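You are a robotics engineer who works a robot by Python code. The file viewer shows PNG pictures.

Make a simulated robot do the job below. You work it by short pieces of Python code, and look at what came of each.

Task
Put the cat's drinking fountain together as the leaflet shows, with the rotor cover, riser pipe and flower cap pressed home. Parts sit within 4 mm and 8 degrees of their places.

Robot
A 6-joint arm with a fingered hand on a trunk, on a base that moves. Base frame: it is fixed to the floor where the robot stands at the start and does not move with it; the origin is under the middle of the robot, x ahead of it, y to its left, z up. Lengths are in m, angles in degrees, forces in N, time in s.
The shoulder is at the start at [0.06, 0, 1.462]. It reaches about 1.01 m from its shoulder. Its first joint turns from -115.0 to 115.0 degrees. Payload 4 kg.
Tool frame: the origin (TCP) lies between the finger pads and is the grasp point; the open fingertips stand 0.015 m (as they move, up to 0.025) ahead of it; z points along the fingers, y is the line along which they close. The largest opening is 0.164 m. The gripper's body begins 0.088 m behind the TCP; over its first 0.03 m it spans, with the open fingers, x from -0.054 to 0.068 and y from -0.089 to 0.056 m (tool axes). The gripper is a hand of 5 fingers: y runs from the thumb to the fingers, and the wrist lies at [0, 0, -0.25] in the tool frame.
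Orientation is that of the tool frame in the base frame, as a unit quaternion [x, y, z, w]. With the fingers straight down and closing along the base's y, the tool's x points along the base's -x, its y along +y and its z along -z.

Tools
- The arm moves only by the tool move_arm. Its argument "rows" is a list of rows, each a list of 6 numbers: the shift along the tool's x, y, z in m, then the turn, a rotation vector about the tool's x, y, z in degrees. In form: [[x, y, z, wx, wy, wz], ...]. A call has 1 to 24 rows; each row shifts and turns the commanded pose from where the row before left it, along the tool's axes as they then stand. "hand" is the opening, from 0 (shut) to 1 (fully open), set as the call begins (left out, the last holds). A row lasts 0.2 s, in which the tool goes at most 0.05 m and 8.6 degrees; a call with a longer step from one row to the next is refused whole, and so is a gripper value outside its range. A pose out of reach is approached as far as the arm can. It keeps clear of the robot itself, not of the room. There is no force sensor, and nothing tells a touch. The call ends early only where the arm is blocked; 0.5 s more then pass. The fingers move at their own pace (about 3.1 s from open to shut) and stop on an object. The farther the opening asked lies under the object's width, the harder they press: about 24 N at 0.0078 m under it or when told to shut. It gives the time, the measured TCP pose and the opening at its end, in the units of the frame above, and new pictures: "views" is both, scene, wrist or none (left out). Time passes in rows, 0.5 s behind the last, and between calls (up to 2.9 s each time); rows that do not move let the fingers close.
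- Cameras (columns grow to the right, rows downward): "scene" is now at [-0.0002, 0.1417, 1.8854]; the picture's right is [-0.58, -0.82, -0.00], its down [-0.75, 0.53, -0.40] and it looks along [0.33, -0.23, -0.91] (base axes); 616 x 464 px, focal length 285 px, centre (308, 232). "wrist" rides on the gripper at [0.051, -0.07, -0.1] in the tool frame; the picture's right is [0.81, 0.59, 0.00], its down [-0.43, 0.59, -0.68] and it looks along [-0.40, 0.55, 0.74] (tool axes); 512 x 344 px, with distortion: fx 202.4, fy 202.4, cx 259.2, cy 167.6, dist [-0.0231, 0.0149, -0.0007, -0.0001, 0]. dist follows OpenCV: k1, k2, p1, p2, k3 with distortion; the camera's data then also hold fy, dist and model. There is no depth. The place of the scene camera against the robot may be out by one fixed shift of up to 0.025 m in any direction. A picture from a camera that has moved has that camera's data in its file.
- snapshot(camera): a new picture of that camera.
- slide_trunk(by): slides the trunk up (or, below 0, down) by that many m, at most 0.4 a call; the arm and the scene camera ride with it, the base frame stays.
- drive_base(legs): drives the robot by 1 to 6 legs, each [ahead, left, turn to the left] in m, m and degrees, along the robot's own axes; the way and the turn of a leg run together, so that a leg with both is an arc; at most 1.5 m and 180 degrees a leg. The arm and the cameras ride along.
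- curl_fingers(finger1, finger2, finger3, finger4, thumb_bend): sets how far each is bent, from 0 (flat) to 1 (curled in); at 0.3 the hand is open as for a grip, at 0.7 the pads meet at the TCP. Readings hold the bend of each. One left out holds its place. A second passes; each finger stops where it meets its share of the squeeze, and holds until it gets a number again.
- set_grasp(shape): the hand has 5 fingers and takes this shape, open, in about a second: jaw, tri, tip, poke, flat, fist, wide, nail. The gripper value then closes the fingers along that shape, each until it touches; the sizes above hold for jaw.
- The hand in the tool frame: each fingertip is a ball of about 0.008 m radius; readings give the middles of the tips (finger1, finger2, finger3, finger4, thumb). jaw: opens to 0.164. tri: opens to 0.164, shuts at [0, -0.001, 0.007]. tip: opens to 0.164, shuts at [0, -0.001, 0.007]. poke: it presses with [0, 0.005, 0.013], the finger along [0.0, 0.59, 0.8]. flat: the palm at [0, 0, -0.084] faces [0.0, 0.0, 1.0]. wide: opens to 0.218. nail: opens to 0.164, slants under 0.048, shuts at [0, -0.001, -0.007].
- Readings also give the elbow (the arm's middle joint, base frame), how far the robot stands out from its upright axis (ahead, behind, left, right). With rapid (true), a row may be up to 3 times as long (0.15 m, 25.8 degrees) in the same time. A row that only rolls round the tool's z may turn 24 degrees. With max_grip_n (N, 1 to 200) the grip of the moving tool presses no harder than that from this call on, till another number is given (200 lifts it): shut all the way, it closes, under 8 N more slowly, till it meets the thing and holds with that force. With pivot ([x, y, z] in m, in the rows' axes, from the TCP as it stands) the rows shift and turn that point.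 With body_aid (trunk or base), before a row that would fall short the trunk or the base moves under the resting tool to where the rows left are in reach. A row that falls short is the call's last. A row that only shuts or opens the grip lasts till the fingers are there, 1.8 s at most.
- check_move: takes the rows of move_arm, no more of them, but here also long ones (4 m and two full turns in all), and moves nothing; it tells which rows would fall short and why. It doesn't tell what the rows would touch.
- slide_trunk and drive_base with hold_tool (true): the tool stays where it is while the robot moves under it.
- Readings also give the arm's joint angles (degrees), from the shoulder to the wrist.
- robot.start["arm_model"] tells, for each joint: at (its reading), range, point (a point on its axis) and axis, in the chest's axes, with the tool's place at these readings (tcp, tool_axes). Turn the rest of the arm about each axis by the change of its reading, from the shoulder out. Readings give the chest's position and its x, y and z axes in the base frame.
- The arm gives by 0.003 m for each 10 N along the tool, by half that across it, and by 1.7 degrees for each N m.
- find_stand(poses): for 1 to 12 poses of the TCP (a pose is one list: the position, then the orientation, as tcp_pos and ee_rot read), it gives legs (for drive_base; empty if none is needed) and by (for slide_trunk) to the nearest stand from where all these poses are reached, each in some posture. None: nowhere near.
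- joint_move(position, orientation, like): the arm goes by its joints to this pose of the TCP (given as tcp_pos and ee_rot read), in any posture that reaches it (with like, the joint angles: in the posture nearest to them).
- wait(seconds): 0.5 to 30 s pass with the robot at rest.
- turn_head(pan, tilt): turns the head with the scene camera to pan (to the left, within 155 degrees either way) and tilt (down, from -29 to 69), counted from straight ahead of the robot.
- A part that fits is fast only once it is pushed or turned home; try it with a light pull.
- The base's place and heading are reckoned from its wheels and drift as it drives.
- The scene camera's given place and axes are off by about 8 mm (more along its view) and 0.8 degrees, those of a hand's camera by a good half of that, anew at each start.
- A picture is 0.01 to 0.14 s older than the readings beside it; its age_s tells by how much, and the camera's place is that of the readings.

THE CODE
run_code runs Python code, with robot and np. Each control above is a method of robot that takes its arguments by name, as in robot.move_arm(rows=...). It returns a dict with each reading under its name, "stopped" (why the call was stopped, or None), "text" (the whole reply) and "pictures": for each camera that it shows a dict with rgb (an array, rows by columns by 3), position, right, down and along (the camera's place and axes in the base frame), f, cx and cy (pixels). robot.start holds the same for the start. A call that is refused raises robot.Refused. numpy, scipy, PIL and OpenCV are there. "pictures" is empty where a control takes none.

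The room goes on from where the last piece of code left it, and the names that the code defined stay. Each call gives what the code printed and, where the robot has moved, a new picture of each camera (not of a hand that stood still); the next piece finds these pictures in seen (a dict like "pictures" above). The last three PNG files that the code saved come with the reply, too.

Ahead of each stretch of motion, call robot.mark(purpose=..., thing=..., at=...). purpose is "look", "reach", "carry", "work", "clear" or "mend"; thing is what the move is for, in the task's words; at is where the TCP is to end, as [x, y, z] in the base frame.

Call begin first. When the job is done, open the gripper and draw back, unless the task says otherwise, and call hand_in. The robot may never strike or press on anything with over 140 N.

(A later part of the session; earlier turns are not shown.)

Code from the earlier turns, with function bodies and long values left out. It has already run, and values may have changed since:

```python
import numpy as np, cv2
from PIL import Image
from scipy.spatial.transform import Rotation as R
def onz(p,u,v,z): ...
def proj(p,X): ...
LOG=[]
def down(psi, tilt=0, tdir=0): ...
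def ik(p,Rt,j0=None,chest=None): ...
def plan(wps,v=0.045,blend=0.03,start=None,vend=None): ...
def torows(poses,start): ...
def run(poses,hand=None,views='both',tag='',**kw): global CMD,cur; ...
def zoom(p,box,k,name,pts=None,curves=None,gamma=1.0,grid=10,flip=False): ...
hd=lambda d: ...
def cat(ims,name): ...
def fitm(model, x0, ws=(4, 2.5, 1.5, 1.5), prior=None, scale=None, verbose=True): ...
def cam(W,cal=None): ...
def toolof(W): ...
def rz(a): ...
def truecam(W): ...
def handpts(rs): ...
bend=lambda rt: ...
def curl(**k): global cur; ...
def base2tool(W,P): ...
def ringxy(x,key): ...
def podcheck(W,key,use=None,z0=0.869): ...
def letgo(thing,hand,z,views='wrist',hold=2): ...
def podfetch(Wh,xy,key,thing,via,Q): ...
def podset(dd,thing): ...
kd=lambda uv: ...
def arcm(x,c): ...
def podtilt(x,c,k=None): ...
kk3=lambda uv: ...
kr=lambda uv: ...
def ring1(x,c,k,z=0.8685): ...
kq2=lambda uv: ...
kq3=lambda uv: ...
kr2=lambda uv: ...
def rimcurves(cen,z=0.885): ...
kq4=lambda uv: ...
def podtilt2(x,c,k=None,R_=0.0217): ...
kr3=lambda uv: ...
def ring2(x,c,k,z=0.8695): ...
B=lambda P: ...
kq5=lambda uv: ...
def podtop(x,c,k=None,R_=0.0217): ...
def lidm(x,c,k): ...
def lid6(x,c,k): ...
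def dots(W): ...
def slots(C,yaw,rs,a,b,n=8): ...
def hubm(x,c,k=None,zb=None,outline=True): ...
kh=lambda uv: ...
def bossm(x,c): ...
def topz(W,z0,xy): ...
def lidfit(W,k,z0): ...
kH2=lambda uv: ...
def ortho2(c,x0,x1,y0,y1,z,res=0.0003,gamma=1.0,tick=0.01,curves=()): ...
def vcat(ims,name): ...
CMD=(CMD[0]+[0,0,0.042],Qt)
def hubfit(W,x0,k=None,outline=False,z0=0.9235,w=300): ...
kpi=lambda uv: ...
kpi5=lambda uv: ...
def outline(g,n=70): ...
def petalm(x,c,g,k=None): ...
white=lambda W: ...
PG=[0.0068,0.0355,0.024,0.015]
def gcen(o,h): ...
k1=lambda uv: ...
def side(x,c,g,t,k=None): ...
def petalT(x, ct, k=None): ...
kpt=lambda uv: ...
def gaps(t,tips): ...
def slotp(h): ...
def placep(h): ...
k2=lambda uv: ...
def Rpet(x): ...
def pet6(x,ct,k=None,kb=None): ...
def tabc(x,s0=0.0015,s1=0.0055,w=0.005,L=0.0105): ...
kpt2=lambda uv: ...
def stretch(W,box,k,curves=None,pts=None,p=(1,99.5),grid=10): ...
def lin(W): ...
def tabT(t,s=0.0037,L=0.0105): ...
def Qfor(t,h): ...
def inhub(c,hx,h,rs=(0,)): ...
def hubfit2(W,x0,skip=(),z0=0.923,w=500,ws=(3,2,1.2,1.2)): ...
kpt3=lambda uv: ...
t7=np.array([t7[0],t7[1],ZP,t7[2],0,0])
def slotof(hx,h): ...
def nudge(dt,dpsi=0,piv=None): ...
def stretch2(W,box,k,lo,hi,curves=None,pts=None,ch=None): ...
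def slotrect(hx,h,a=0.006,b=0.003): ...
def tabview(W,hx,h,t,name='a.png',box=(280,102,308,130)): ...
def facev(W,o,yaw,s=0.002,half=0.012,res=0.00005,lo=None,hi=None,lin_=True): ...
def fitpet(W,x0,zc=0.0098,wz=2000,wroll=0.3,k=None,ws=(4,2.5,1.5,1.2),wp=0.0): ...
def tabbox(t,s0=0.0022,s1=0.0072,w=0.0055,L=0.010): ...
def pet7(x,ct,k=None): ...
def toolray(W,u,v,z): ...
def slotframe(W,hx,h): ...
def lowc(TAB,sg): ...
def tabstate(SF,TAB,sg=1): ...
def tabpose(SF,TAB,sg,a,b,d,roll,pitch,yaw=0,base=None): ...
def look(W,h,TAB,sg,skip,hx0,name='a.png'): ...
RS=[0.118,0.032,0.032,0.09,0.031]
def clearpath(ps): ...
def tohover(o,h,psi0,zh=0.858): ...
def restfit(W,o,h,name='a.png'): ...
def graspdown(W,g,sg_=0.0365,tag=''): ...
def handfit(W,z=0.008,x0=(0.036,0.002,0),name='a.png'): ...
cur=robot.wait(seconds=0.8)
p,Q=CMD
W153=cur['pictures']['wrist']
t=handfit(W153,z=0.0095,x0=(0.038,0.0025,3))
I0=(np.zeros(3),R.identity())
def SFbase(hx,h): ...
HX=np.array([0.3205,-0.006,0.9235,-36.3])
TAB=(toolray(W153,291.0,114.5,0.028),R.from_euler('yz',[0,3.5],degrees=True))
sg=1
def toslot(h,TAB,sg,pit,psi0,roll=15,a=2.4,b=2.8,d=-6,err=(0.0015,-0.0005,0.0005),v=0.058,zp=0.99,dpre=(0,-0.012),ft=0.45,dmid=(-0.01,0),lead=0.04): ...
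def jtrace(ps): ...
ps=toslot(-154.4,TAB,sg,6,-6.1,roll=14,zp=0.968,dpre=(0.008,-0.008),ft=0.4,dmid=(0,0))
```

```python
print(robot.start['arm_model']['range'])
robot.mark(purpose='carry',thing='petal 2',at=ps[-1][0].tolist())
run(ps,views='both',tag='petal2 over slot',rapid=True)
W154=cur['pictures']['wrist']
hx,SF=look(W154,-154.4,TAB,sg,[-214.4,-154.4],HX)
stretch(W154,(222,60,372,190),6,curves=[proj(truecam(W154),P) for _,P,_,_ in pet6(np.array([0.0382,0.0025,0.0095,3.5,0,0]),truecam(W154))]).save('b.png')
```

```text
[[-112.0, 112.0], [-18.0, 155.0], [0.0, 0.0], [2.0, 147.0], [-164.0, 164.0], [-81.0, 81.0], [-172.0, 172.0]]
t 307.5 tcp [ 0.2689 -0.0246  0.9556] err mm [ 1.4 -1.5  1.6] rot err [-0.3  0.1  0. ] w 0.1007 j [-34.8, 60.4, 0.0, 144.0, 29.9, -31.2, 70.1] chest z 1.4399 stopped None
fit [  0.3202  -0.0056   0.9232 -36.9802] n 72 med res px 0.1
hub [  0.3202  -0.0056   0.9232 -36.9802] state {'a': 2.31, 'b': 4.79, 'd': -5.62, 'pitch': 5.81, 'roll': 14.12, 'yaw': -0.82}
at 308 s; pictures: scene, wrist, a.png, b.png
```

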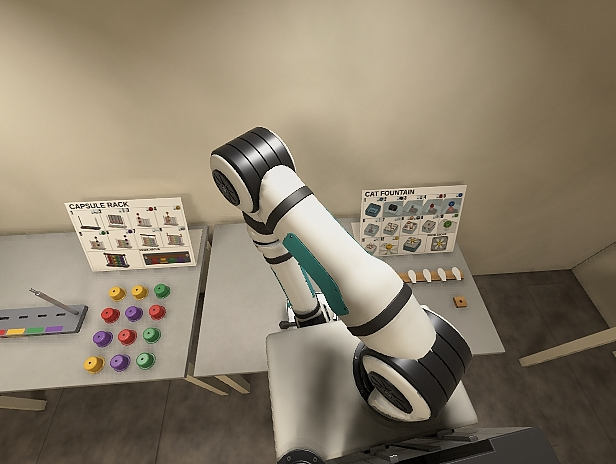

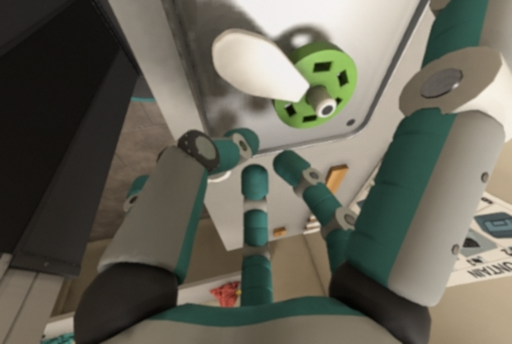

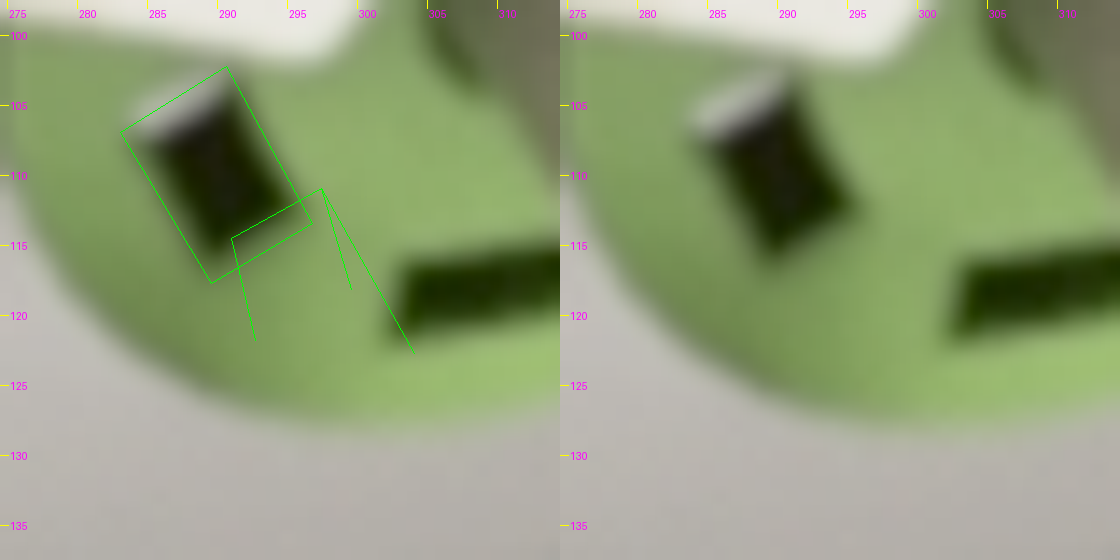

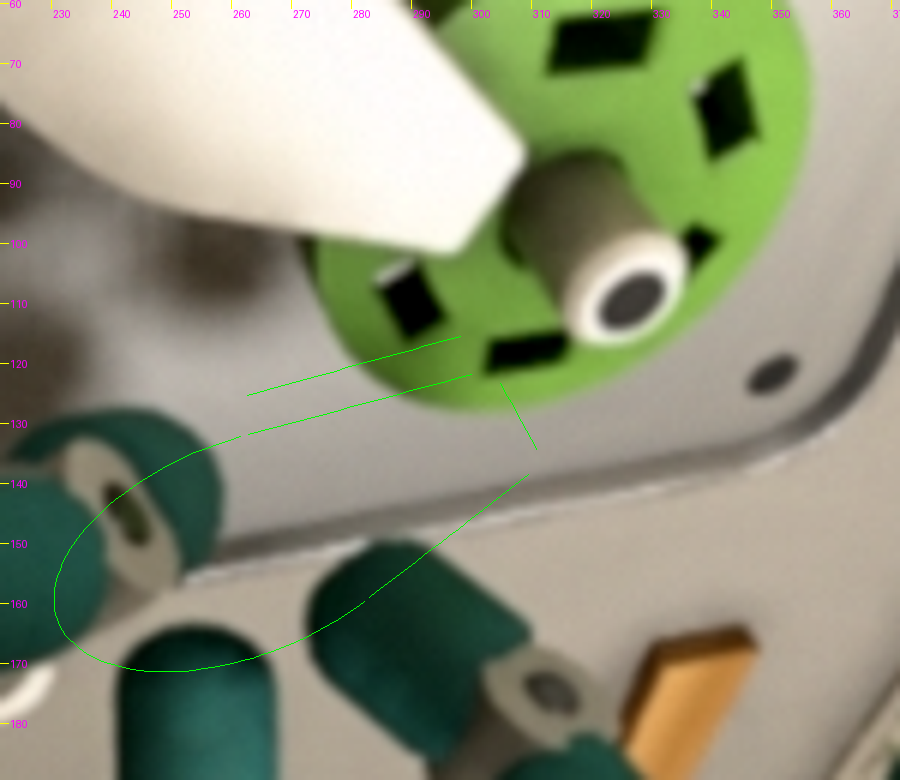

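```python
S19=cur['pictures']['scene']
Image.fromarray(W154['rgb']).resize((1536,1032),Image.BICUBIC).save('w.png')
zoom(S19,(250,200,520,400),5,'s.png',grid=20)
print(onz(cam(W154),220,176,0.81))
```

```text
[ 0.2036 -0.215   0.81  ]
at 308 s; pictures: w.png, s.png
```

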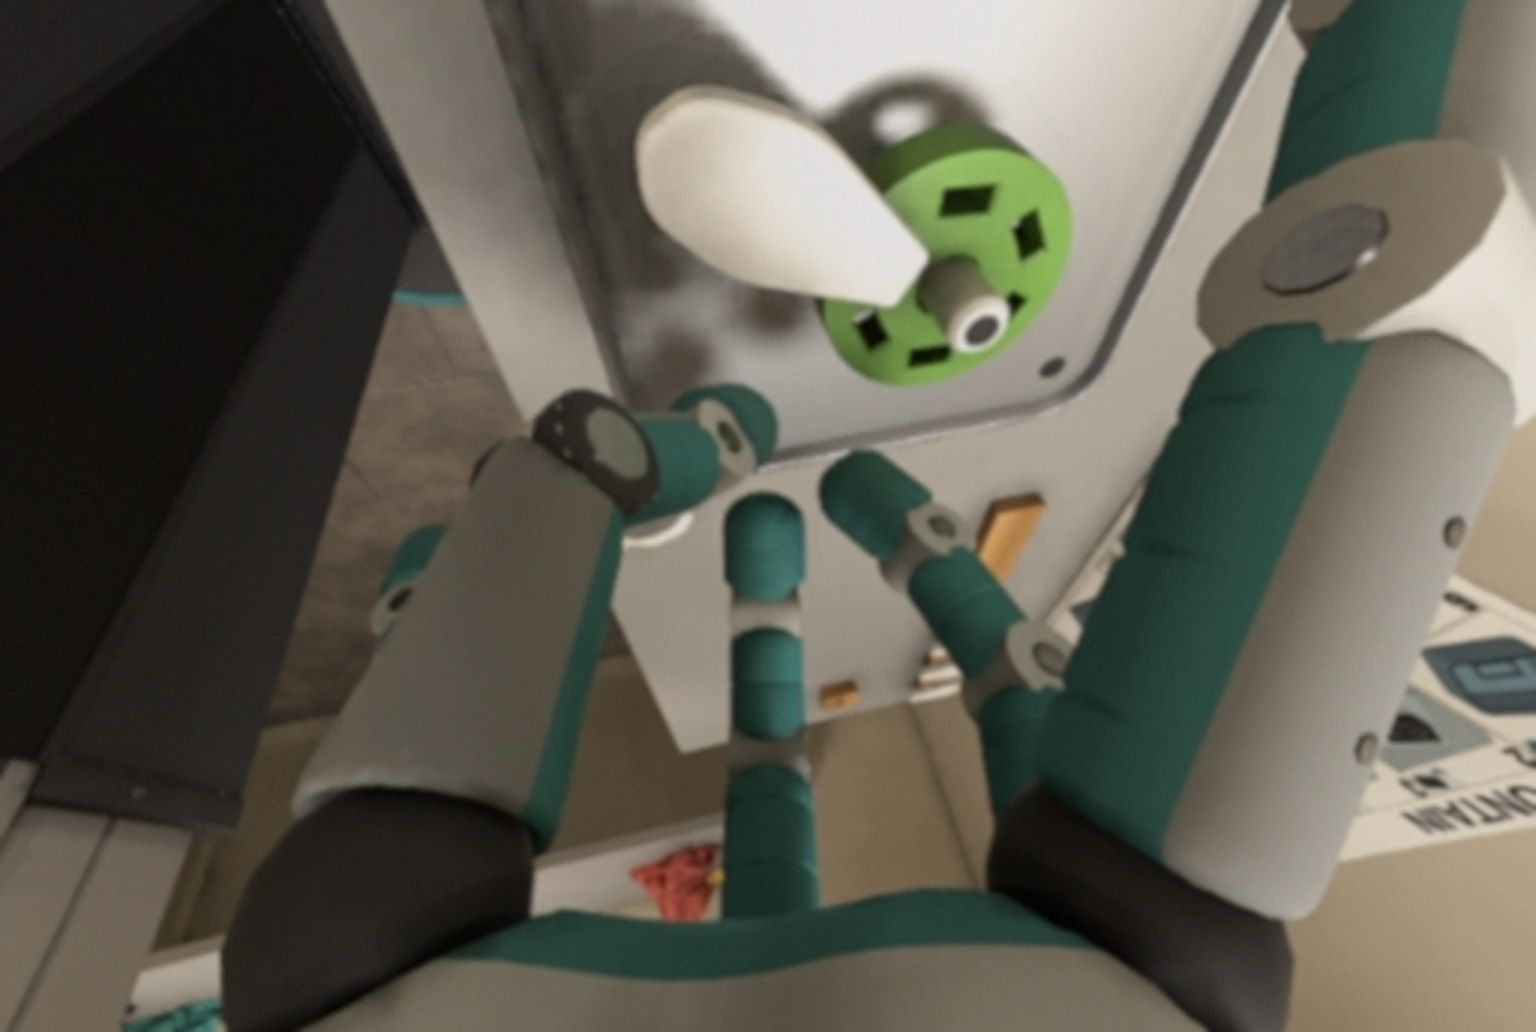

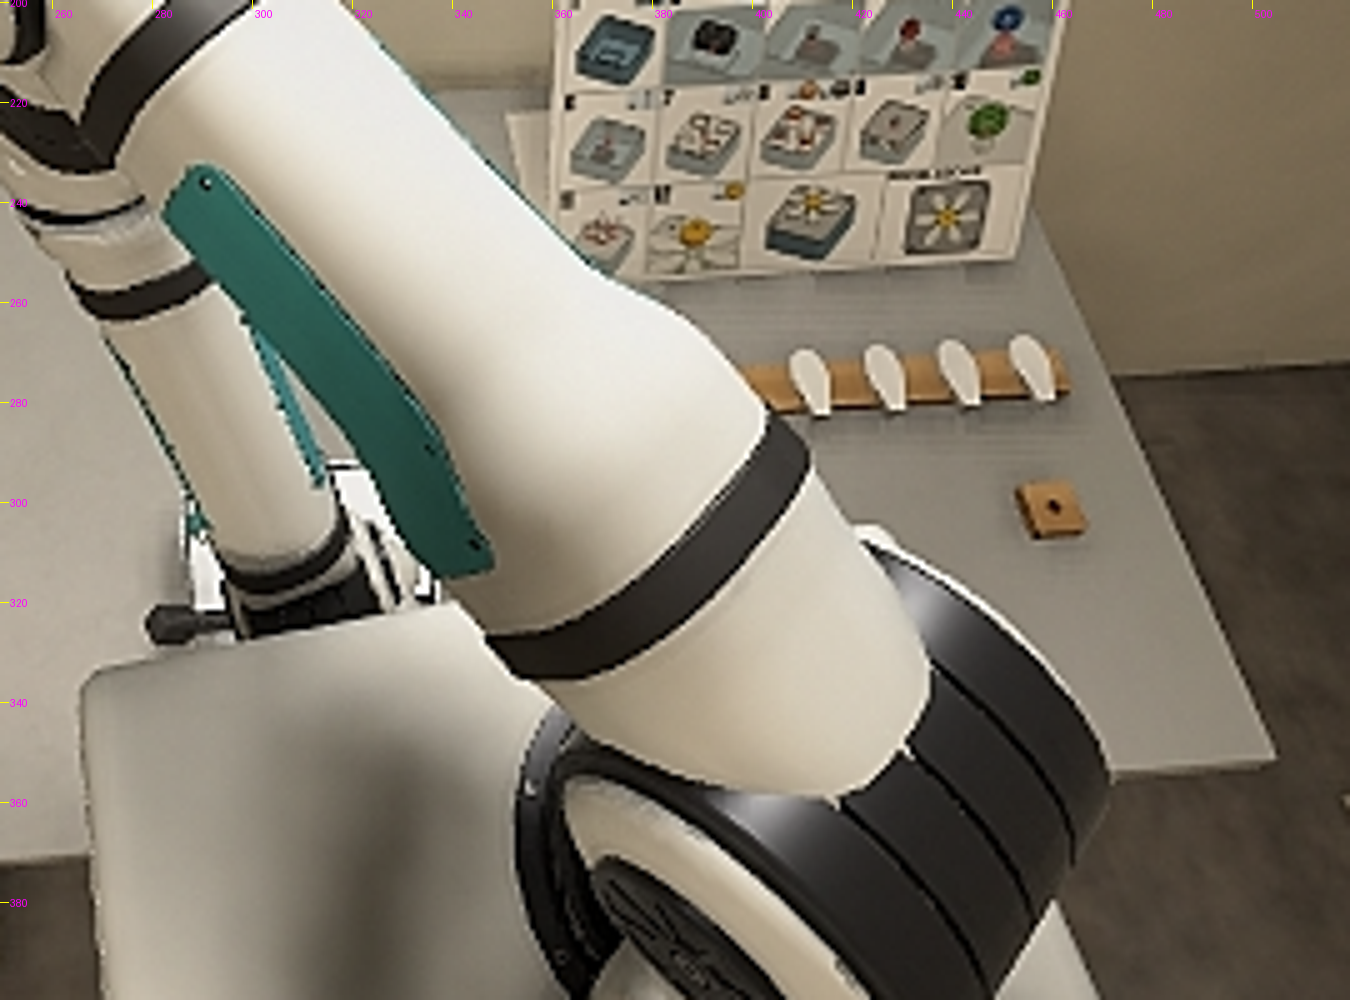

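```python
robot.mark(purpose='mend',thing='petal 2',at=CMD[0].tolist())
curl(finger2=bend(0.033),finger3=bend(0.033),thumb_bend=bend(0.033))
W155=robot.snapshot(camera='wrist')['pictures']['wrist']
stretch(W155,(170,120,290,220),9).save('a.png')
c=cam(W155)
for uv in((205,200),(227,249),(160,90),(175,140)): print(uv,onz(c,*uv,0.803))
```

```text
t 308.8 bend [0.0, 0.6, 0.63, 0.3, 0.61] tips r [117.8  27.8  23.6  90.7  25. ] z [-10.4   6.    5.5   7.1   6.5]
(205, 200) [ 0.1485 -0.2936  0.803 ]
(227, 249) [ 0.106  -0.6462  0.803 ]
(160, 90) [ 0.1833 -0.0375  0.803 ]
(175, 140) [ 0.1655 -0.1144  0.803 ]
at 309 s; pictures: scene, wrist, a.png
```

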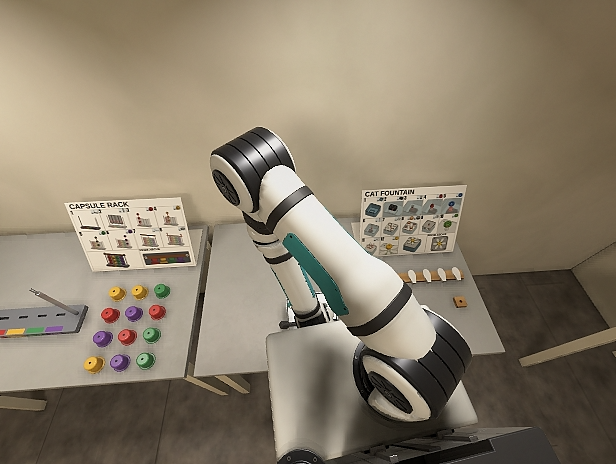

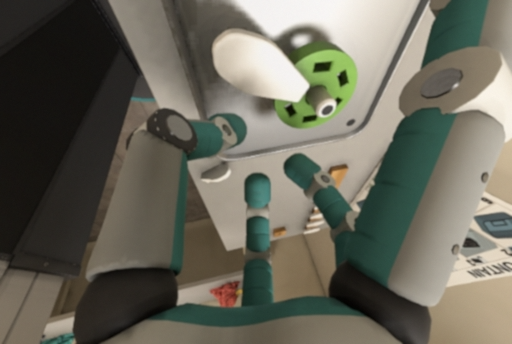

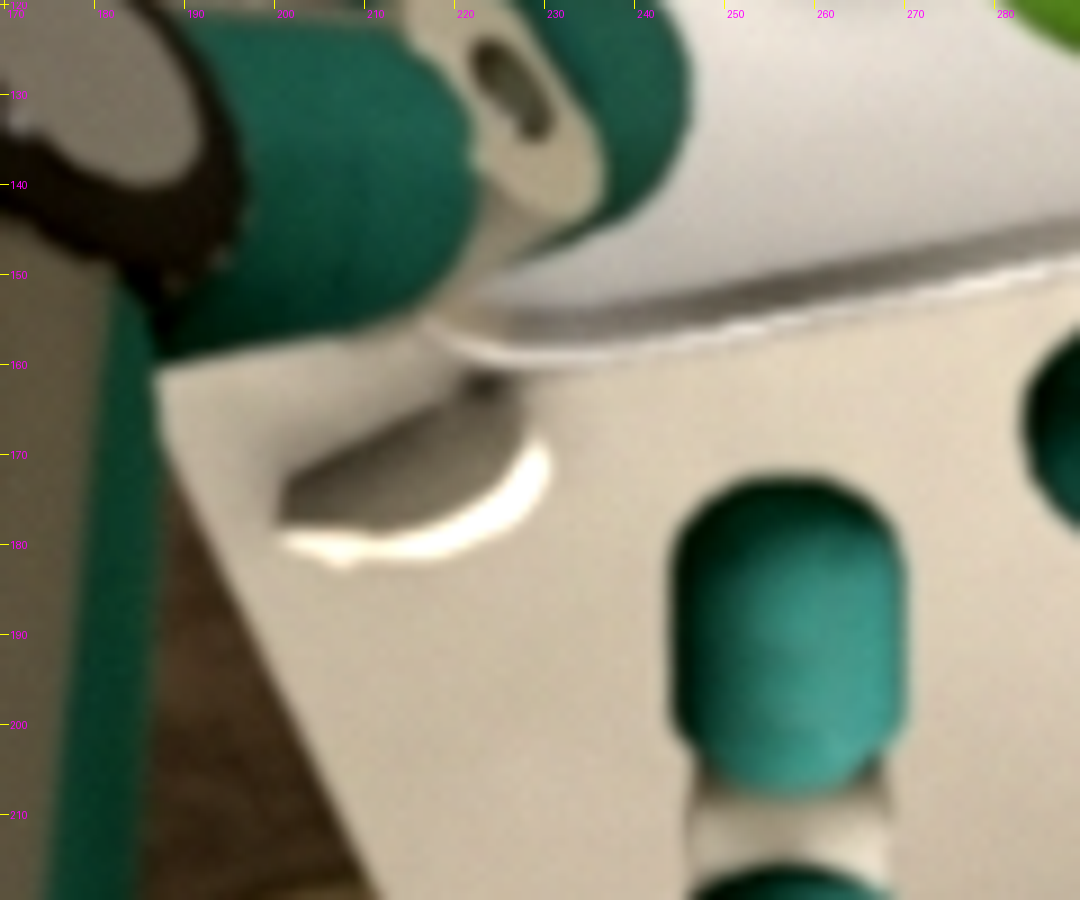

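```python
c=cam(W155)
def sidepose(x,z=0.803):
    # petal on its side: x[0],x[1] foot of the narrow end's lower top-face corner, x[2] heading
    al=np.degrees(np.arctan2(13.95-6.8,26.7))
    ex=rz(x[2]).apply([np.cos(np.radians(al)),0,np.sin(np.radians(al))]);ez=rz(x[2]).apply([0,1,0]);ey=np.cross(ez,ex)
    M=np.stack([ex,ey,ez],1);sgn=1 if ey[2]>0 else -1
    return np.array([x[0],x[1],z])+sgn*ey*PG[0],M
def sidem(x,c,k=None):
    o,M=sidepose(x);return [(c,o+P@M.T,None,k) for P in outline(PG)]
p0=onz(c,201,172.5,0.803);p1=onz(c,218,164.5,0.803);print(p0,p1,hd(p1-p0))
x=fitm(lambda x:sidem(x,c),[p0[0],p0[1],hd(p1-p0)],ws=(3,2,1.2))
o,M=sidepose(x)
back=[o+(P-[0,0,0.008])@M.T for P in outline(PG)]
tb=[o+np.array([[s,w,z] for s,w,z in q])@M.T/1000 for q in([(2.2,-5.5,-8),(2.2,-5.5,-18),(7.2,-5.5,-18),(7.2,-5.5,-8)],[(2.2,5.5,-8),(2.2,5.5,-18),(7.2,5.5,-18),(7.2,5.5,-8)])]
stretch(W155,(185,150,245,195),16,curves=[proj(c,P) for _,P,_,_ in sidem(x,c)]+[proj(c,P) for P in back+tb]).save('a.png')
print(o,M)
for uv in((188,169),(200,195),(212,219)): print('edge',onz(c,*uv,0.803))
Image.fromarray((255*(W155['rgb']/255)**0.5).astype(np.uint8)).resize((1536,1032),Image.BICUBIC).save('w.png')
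```

```text
[ 0.1734 -0.2005  0.803 ] [ 0.2077 -0.1906  0.803 ] 16.139293149869285
fit [ 0.1749 -0.1994 21.7525] n 109 med res px 0.3
[ 0.1732 -0.2001  0.8096] [[ 0.8972  0.2403 -0.3706]
 [ 0.358   0.0959  0.9288]
 [ 0.2587 -0.966   0.    ]]
edge [ 0.1567 -0.1828  0.803 ]
edge [ 0.146  -0.2701  0.803 ]
edge [ 0.1334 -0.3895  0.803 ]
at 309 s; pictures: a.png, w.png
```

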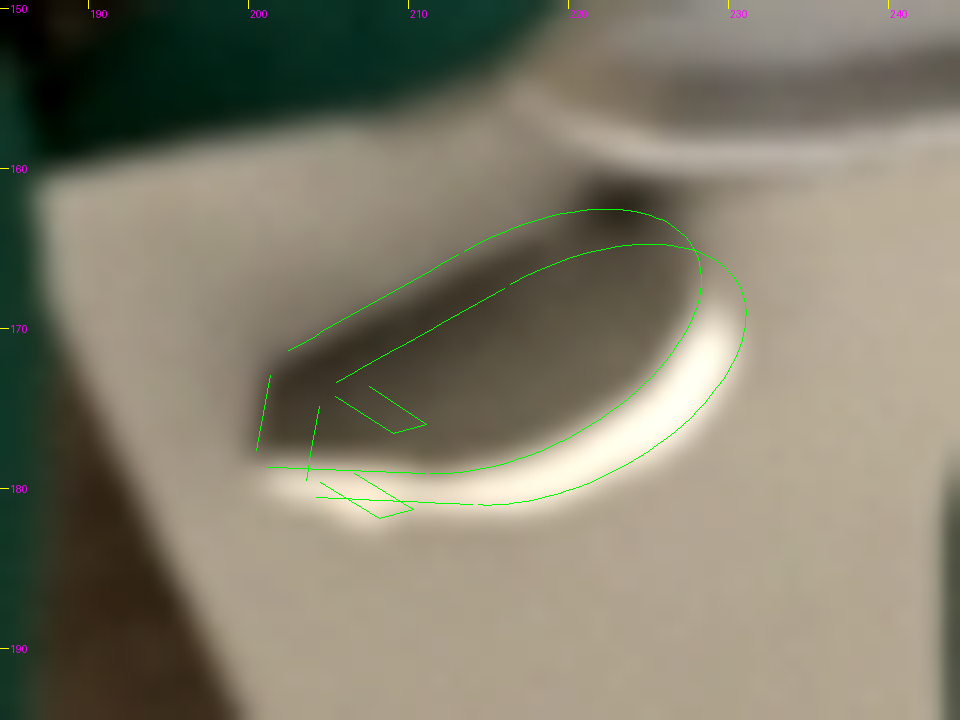

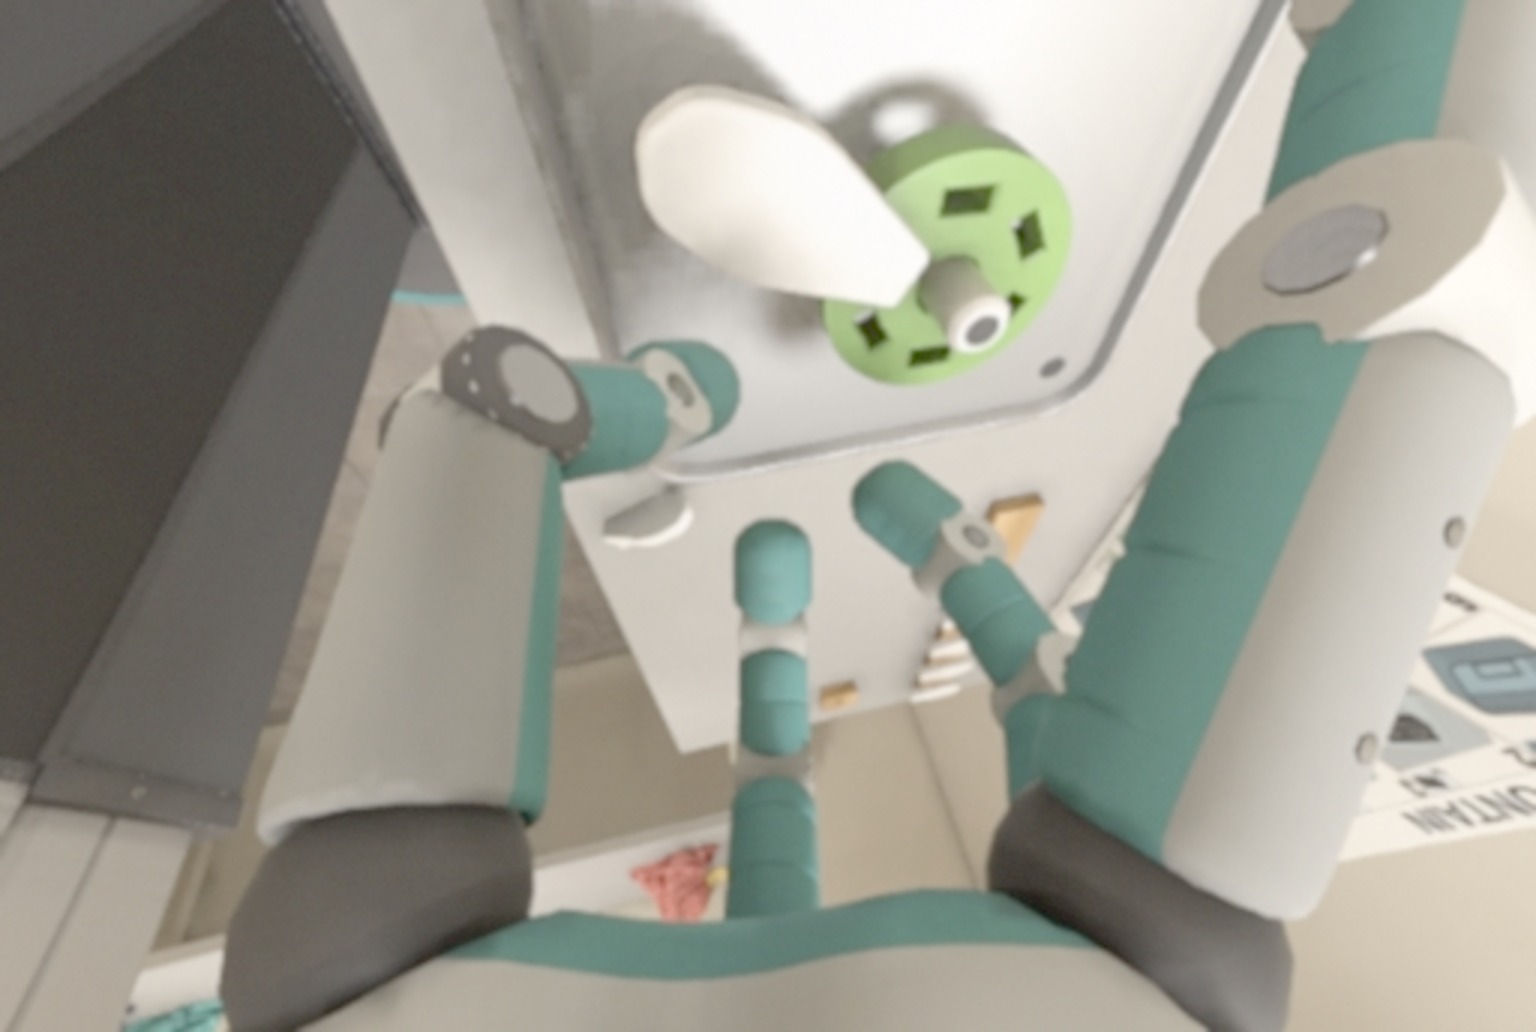

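```python
from scipy.spatial import ConvexHull
Lo=outline(PG,n=25);O=np.vstack([[0,PG[0],0],Lo[1],[0,-PG[0],0]])*1000
for TL in (10,12):
    V=np.vstack([O,O-[0,0,8],[[s,w,-8-TL] for s in(2.2,7.2) for w in(-5.5,5.5)]])
    a=O[:,:2];b=np.roll(a,-1,0);cr=a[:,0]*b[:,1]-a[:,1]*b[:,0];A=cr.sum()/2;cx=((a[:,0]+b[:,0])*cr).sum()/6/A
    vb=abs(A)*8;vt=55*TL;com=(vb*np.array([cx,0,-4])+vt*np.array([4.7,0,-8-TL/2]))/(vb+vt);print('com',com,vb)
    out=[]
    for roll in range(0,95,6):
        best=None
        for pit in np.arange(-30,30,0.25):
            n=R.from_euler('xy',[0,0],degrees=True).apply([np.sin(np.radians(pit)),np.cos(np.radians(pit))*np.sin(np.radians(roll)),np.cos(np.radians(pit))*np.cos(np.radians(roll))])
            h=com@n-(V@n).min()
            if best is None or h<best[0]: best=(round(h,2),pit)
        out.append((roll,float(best[0]),float(best[1])))
    print(out)
```

```text
com [29.304   0.     -4.4287] 10996.74652280775
[(0, 9.21, -10.75), (6, 9.6, -11.0), (12, 10.04, -10.75), (18, 10.6, -10.0), (24, 11.21, -8.5), (30, 11.8, -6.75), (36, 12.4, -4.75), (42, 12.97, -2.25), (48, 13.47, 0.5), (54, 13.94, 3.25), (60, 14.28, 5.75), (66, 14.53, 8.5), (72, 14.58, 11.25), (78, 14.59, 11.75), (84, 14.45, 11.75), (90, 14.16, 12.0)]
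com [29.0718  0.     -4.5662] 10996.74652280775
[(0, 10.19, -13.0), (6, 10.5, -13.25), (12, 10.91, -13.0), (18, 11.36, -12.25), (24, 11.86, -11.0), (30, 12.36, -9.5), (36, 12.83, -7.25), (42, 13.29, -4.75), (48, 13.69, -2.0), (54, 14.04, 1.0), (60, 14.32, 4.0), (66, 14.51, 7.0), (72, 14.57, 10.0), (78, 14.52, 13.25), (84, 14.38, 14.75), (90, 14.1, 14.75)]
at 309 s; pictures: none, as the robot has not moved
```

```python
def dbasin(X):
    q=rz(5.1).apply(X-[0.3215,-0.005,0]);d=np.stack([np.abs(q[:,0])-0.105,np.abs(q[:,1])-0.105,X[:,2]-0.894],1)
    return np.linalg.norm(np.maximum(d,0),axis=1)+np.minimum(d.max(1),0)
def clearb(ps):
    P,Rr=handpts(RS);return [int(1000*(dbasin(p+Q.apply(P))-Rr).min()) for p,Q in ps]
hS=20.0;oS=np.array([0.1745,-0.1997])
hov=np.r_[oS,0]+rz(hS).apply([0.054,-0.006,0.868])
p=CMD[0]
wps=[(np.r_[p[:2]+[0.004,-0.002],0.972],down(-151)*R.from_rotvec(0.5*(down(-151).inv()*CMD[1]).as_rotvec())),(np.array([0.29,-0.12,0.975]),down(-75)),(np.array([0.255,-0.2,0.945]),down(8)),(hov,down(hS))]
ps=plan(wps,v=0.06,blend=0.02,vend=0.015);print(len(ps),hov,clearpath(ps),clearb(ps));print(jtrace(ps))
print(robot.check_move(rows=torows(ps[:24],CMD))['text'])
print(onz(c,222,159,0.893),onz(c,355,133,0.893))
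```

```text
20 [ 0.2273 -0.1869  0.868 ] (249, 13) [52, 60, 60, 62, 63, 64, 65, 66, 66, 62, 59, 56, 55, 57, 62, 67, 66, 38, 26, 19]
[[146, 21, -27, 70], [146, 14, -25, 61], [147, 10, -26, 49], [146, 7, -25, 37], [146, 5, -24, 25], [146, 3, -22, 12], [145, 1, -20, 0], [144, 0, -18, -13], [143, 0, -16, -26], [143, 0, -17, -38], [143, 0, -18, -51], [143, 0, -18, -64], [143, 0, -19, -77], [142, 0, -19, -89], [142, 0, -19, -102], [141, 0, -20, -115], [140, 0, -20, -128], [137, 0, -25, -135], [135, 0, -27, -139], [133, 0, -28, -141]]
every row is in reach
fingertips at the last pose, as now bent (base frame): [[0.136, -0.26, 0.879], [0.206, -0.172, 0.863], [0.236, -0.165, 0.864], [0.32, -0.185, 0.862], [0.238, -0.211, 0.863]]
[ 0.2364 -0.0796  0.893 ] [ 0.3877 -0.0913  0.893 ]
at 309 s; pictures: scene, wrist
```

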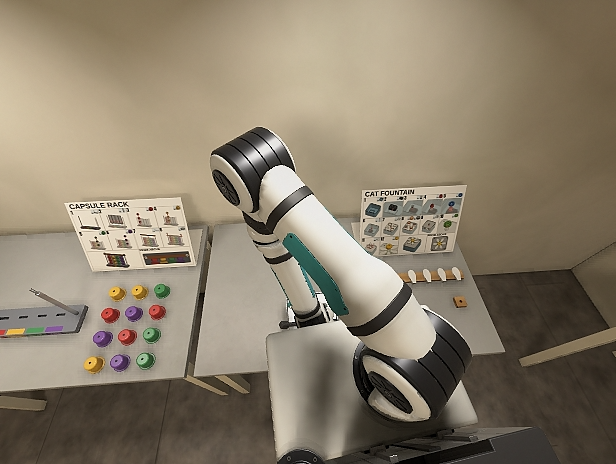

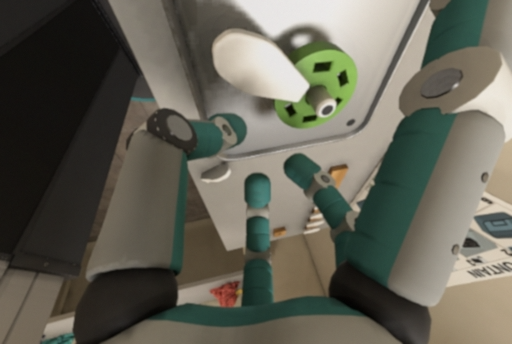

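```python
wps[0]=(np.r_[p[:2]+[0.008,-0.004],0.970],wps[0][1]);wps[1]=(np.array([0.30,-0.12,0.972]),down(-75))
ps=plan(wps,v=0.06,blend=0.02,vend=0.015);print(len(ps),clearpath(ps),max(j[0] for j in jtrace(ps)))
robot.mark(purpose='mend',thing='petal 2',at=hov.tolist())
run(ps,views='both',tag='fallen hover',rapid=True)
print(np.round(np.array(cur['fingertips'])*1000,1))
W156=cur['pictures']['wrist'];c=cam(W156)
def sidecurves(x,c):
    o,M=sidepose(x)
    back=[o+(P-[0,0,0.008])@M.T for P in outline(PG)]
    tb=[o+np.array([[s,w,z] for s,w,z in q])@M.T/1000 for q in([(2.2,-5.5,-8),(2.2,-5.5,-18),(7.2,-5.5,-18),(7.2,-5.5,-8)],[(2.2,5.5,-8),(2.2,5.5,-18),(7.2,5.5,-18),(7.2,5.5,-8)],[(2.2,5.5,-18),(2.2,-5.5,-18)],[(7.2,5.5,-18),(7.2,-5.5,-18)])]
    return [proj(c,P) for _,P,_,_ in sidem(x,c)]+[proj(c,P) for P in back+tb]
cu=sidecurves(x,c);m=np.vstack(cu).mean(0)
cat([stretch(W156,(int(m[0]-50),int(m[1]-40),int(m[0]+50),int(m[1]+40)),7,curves=q) for q in(cu,None)],'a.png')
```

```text
20 (249, 19) 146
t 313.9 tcp [ 0.2295 -0.1879  0.8701] err mm [ 2.2 -1.   2.1] rot err [-0.   0.1  0.3] w 0.0978 j [29.8, 74.9, 0.0, 133.3, 0.0, -28.3, -140.2] chest z 1.4386 stopped None
[[112.1 -36.1 -10.4]
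 [ 20.9  28.4   6.9]
 [-20.3  27.5   7.1]
 [-86.1 -28.5   7.1]
 [  0.1 -33.7   6.6]]
at 314 s; pictures: scene, wrist, a.png
```

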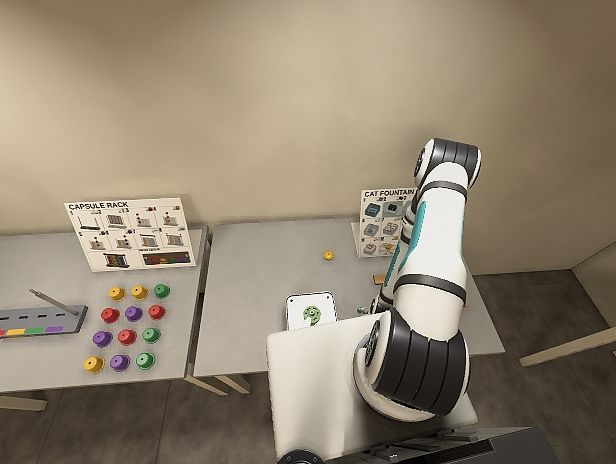

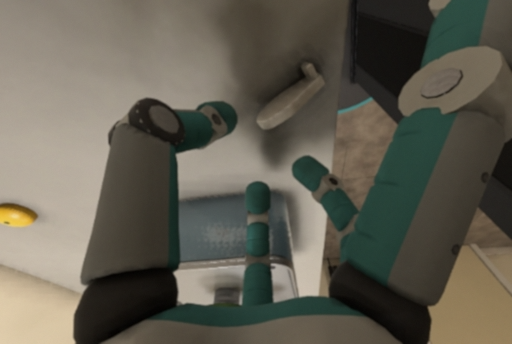

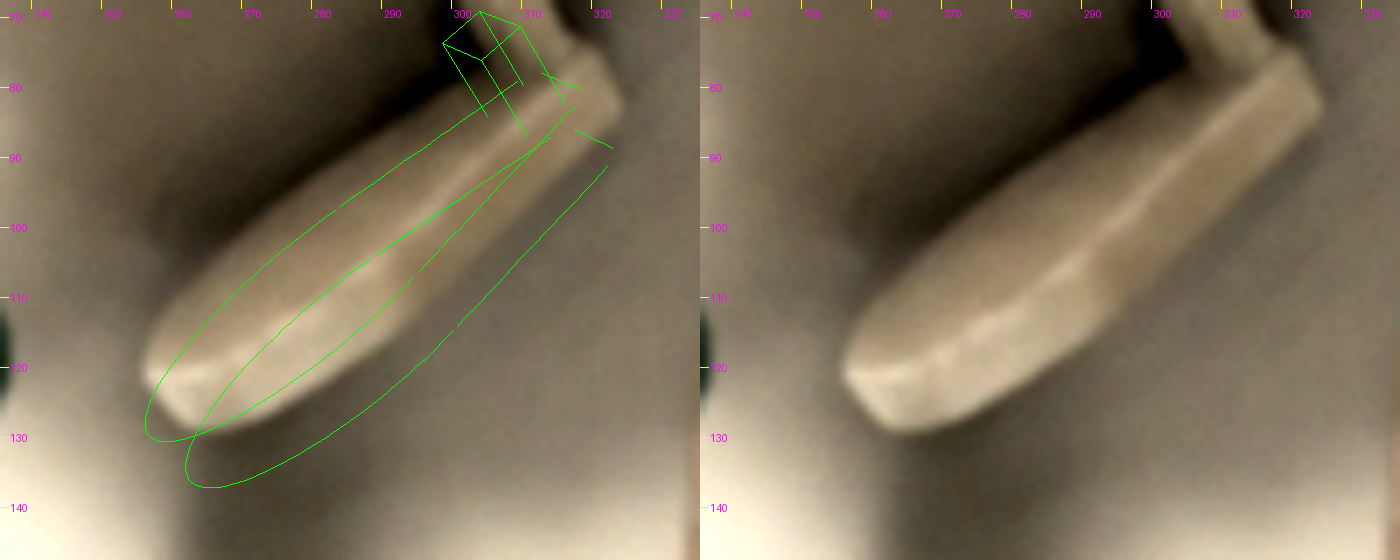

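```python
def sidem2(x,c):
    o,M=sidepose(x);L=outline(PG);up=L[2] if M[2,1]<0 else L[0]
    E=L[1];Eu=E[(E[:,1]*M[2,1]>0.004)]
    return [(c,o+up@M.T,None,None),(c,o+Eu@M.T,None,None),(c,o+(E[(E[:,1]*M[2,1]<0.002)]-[0,0,0.008])@M.T,None,None),(c,o+np.array([[0,np.sign(M[2,1])*PG[0],-z] for z in np.linspace(0.002,0.006,6)])@M.T,None,None)]
d=onz(c,324,82.5,0.816)-onz(c,323,89,0.816)
xs=fitm(lambda x:sidem2(x,c),[x[0]+d[0],x[1]+d[1],x[2]],ws=(3,2,1.2))
cu=sidecurves(xs,c)
cat([stretch(W156,(250,55,330,135),8,curves=cu),stretch(W156,(296,56,328,88),20,grid=5,curves=cu)],'a.png')
stretch(W156,(296,56,328,88),24,grid=5).save('b.png')
```

```text
fit [ 0.1725 -0.2057 20.4652] n 91 med res px 0.18
at 314 s; pictures: a.png, b.png
```

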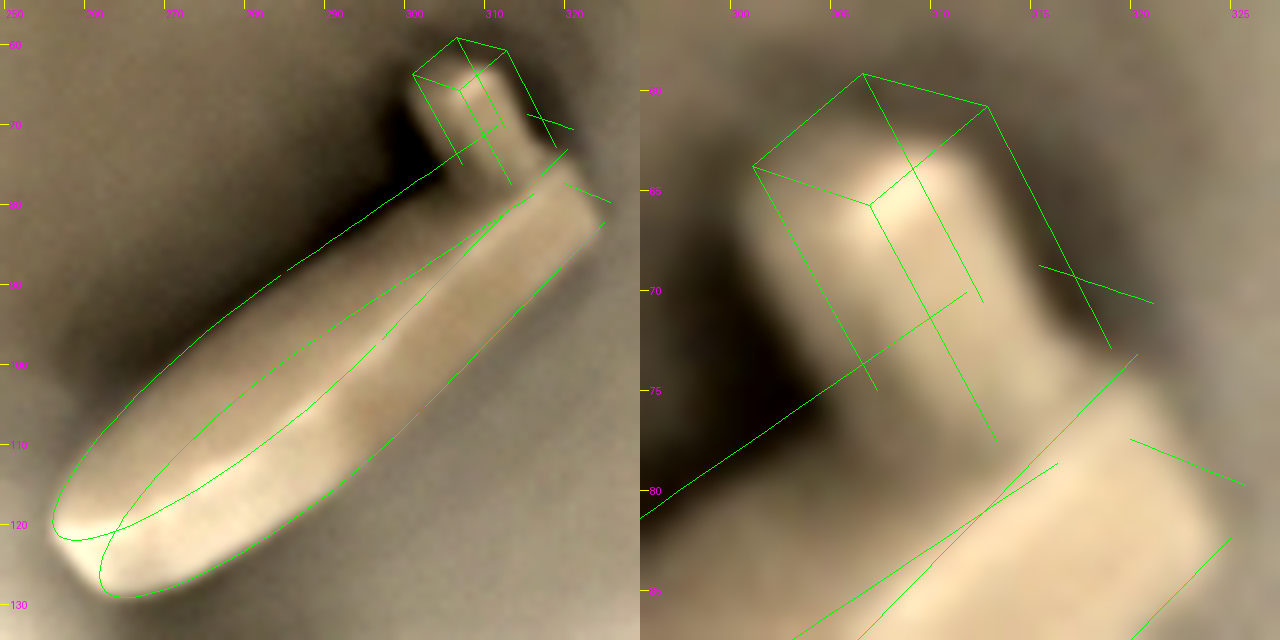

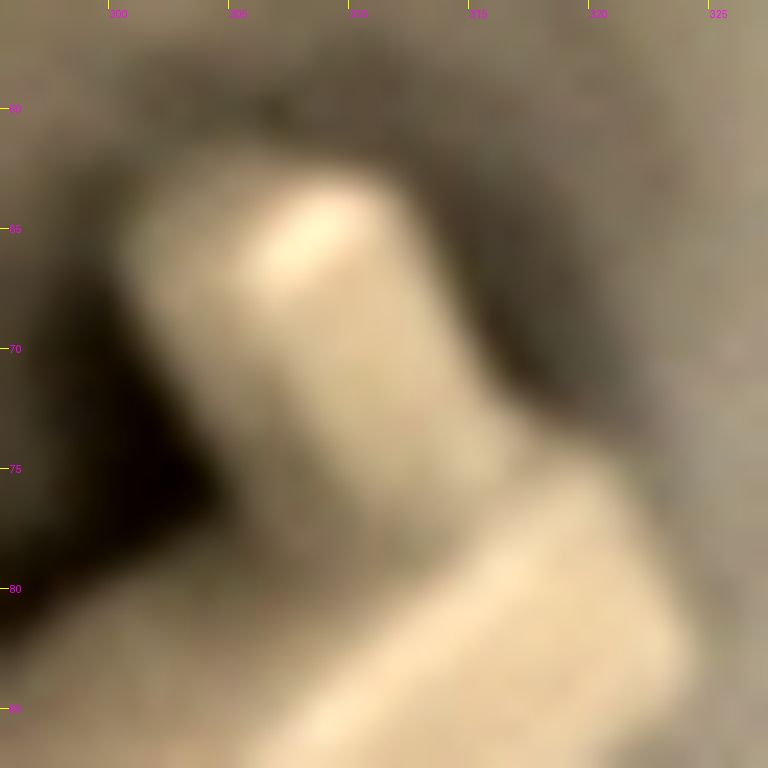

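```python
oS=xs[:2];hS=20.5
E0=np.array([0.0018,-0.0008,0.0015])
Wp=lambda al,lat,z:(np.r_[oS,0]+rz(hS).apply([al/1000,lat/1000,z])-E0,down(hS))
ps=[Wp(59,-10,0.856),Wp(60,-14,0.843),Wp(60,-15,0.837),Wp(60,-22,0.837),Wp(60,-29,0.837),Wp(60,-36,0.8375),Wp(58,-37,0.843),Wp(48,-31,0.849),Wp(39,-25,0.85),Wp(37,-24,0.85)]
print(robot.check_move(rows=torows(ps,CMD))['text'])
robot.mark(purpose='mend',thing='petal 2',at=ps[-1][0].tolist())
run(ps,views='wrist',tag='tip petal2')
W157=cur['pictures']['wrist']
stretch(W157,(210,60,350,180),7).save('a.png')
```

```text
every row is in reach
fingertips at the last pose, as now bent (base frame): [[0.124, -0.289, 0.859], [0.187, -0.196, 0.842], [0.225, -0.182, 0.842], [0.306, -0.211, 0.842], [0.228, -0.247, 0.842]]
t 316.2 tcp [ 0.2172 -0.2156  0.8483] err mm [ 3.5 -1.2 -0.2] rot err [0.  0.  0.2] w 0.0978 j [38.8, 78.0, 0.0, 129.8, 0.0, -27.8, -149.6] chest z 1.4386 stopped None
at 316 s; pictures: scene, wrist, a.png
```

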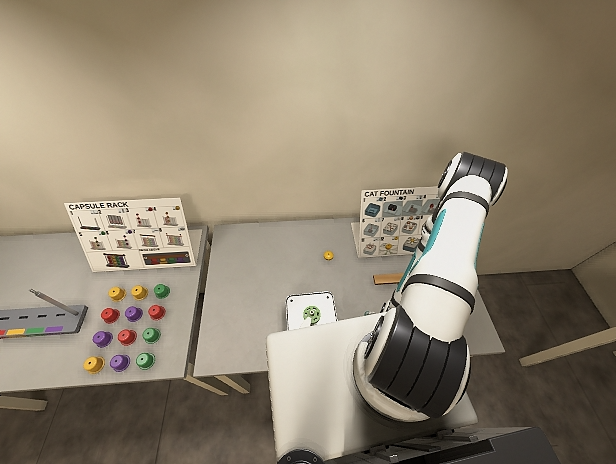

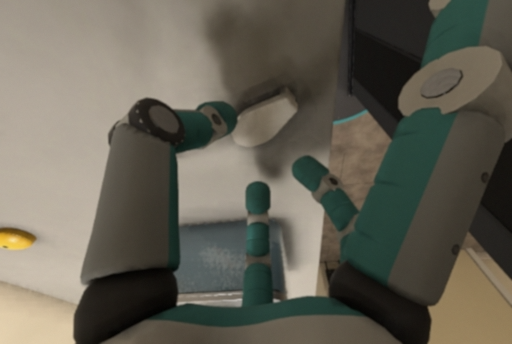

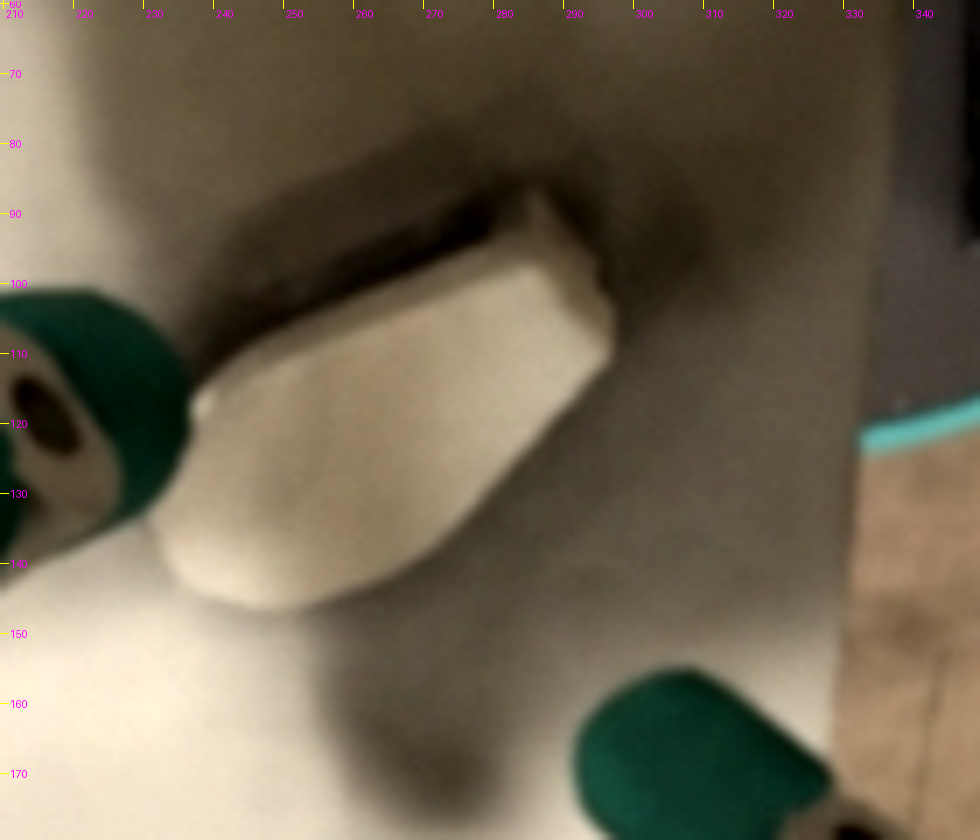

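```python
c=cam(W157)
kk=lambda uv:uv[:,0]>238
def lym(x,c,k=None): return petalm([x[0],x[1],0.8211,x[2],10,0],c,PG,k)[:3]
p0=onz(c,291,104,0.821)
g2=fitm(lambda x:lym(x,c,kk),[p0[0],p0[1],20],ws=(4,2.5,1.5,1.2))
print([ (P[:,2].min().round(4),P[:,2].max().round(4)) for _,P,_,_ in lym(g2,c)])
stretch(W157,(220,70,320,160),9,curves=[proj(c,P) for _,P,_,_ in petalm([g2[0],g2[1],0.8211,g2[2],10,0],c,PG)]).save('a.png')
print(base2tool(W157,[g2[0],g2[1],0.8211])*1000,toolof(W157)[0],CMD[0])
```

```text
fit [ 0.1818 -0.2413 27.676 ] n 76 med res px 0.15
[(np.float64(0.8167), np.float64(0.8207)), (np.float64(0.8108), np.float64(0.8166)), (np.float64(0.8167), np.float64(0.8207))]
[ 41.2366 -11.7706  27.554 ] [ 0.2162 -0.2157  0.8487] [ 0.2137 -0.2144  0.8485]
at 316 s; pictures: a.png
```

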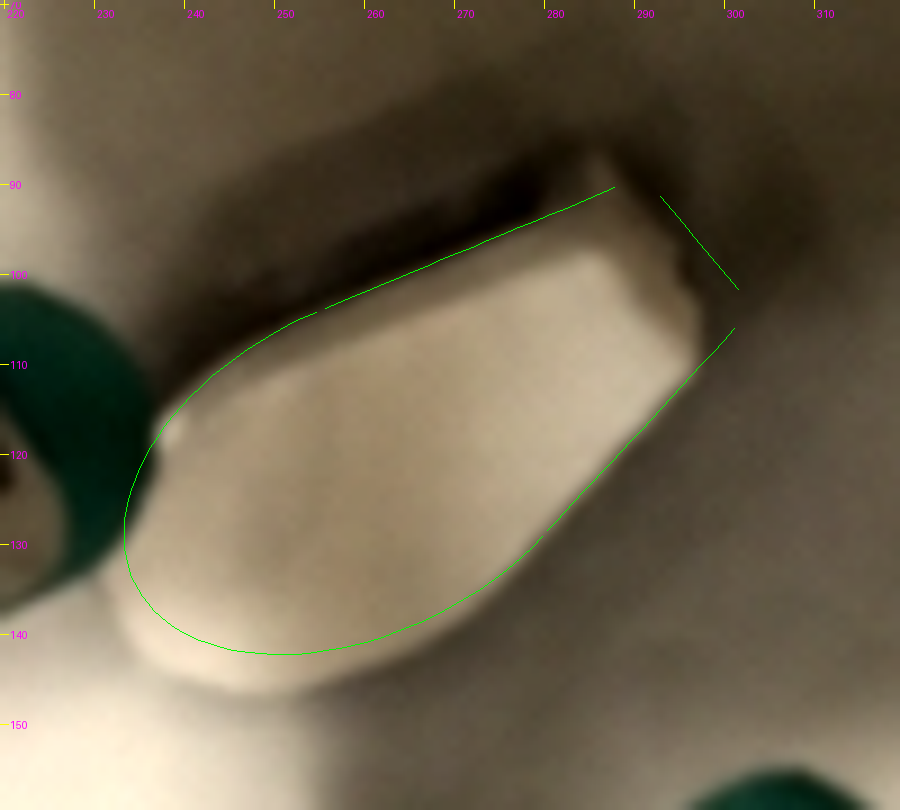

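```python
pa=onz(c,286,97.3,0.8211);pb=onz(c,296,110,0.8211);p0=(pa+pb)/2;print(pa,pb,np.linalg.norm(pa-pb))
pt=onz(c,237,142.5,0.8108);print(pt,hd(pt-p0),np.linalg.norm(pt-p0))
g2=fitm(lambda x:petalm([x[0],x[1],0.8211,x[2],10,0],c,PG,lambda uv:~((uv[:,0]<241)&(uv[:,1]<133))),[p0[0],p0[1],hd(pt-p0)],ws=(2,1.5,1.2))
stretch(W157,(220,70,320,160),9,curves=[proj(c,P) for _,P,_,_ in petalm([g2[0],g2[1],0.8211,g2[2],10,0],c,PG)]).save('a.png')
print(base2tool(W157,[g2[0],g2[1],0.8211])*1000)
```

```text
[ 0.1891 -0.2428  0.8211] [ 0.1841 -0.2321  0.8211] 0.011820084754592399
[ 0.2357 -0.2103  0.8108] 28.92913786631257 0.057086801440112495
fit [ 0.1858 -0.2376 27.2839] n 100 med res px 0.39
[36.2085 -9.7701 27.5584]
at 316 s; pictures: a.png
```

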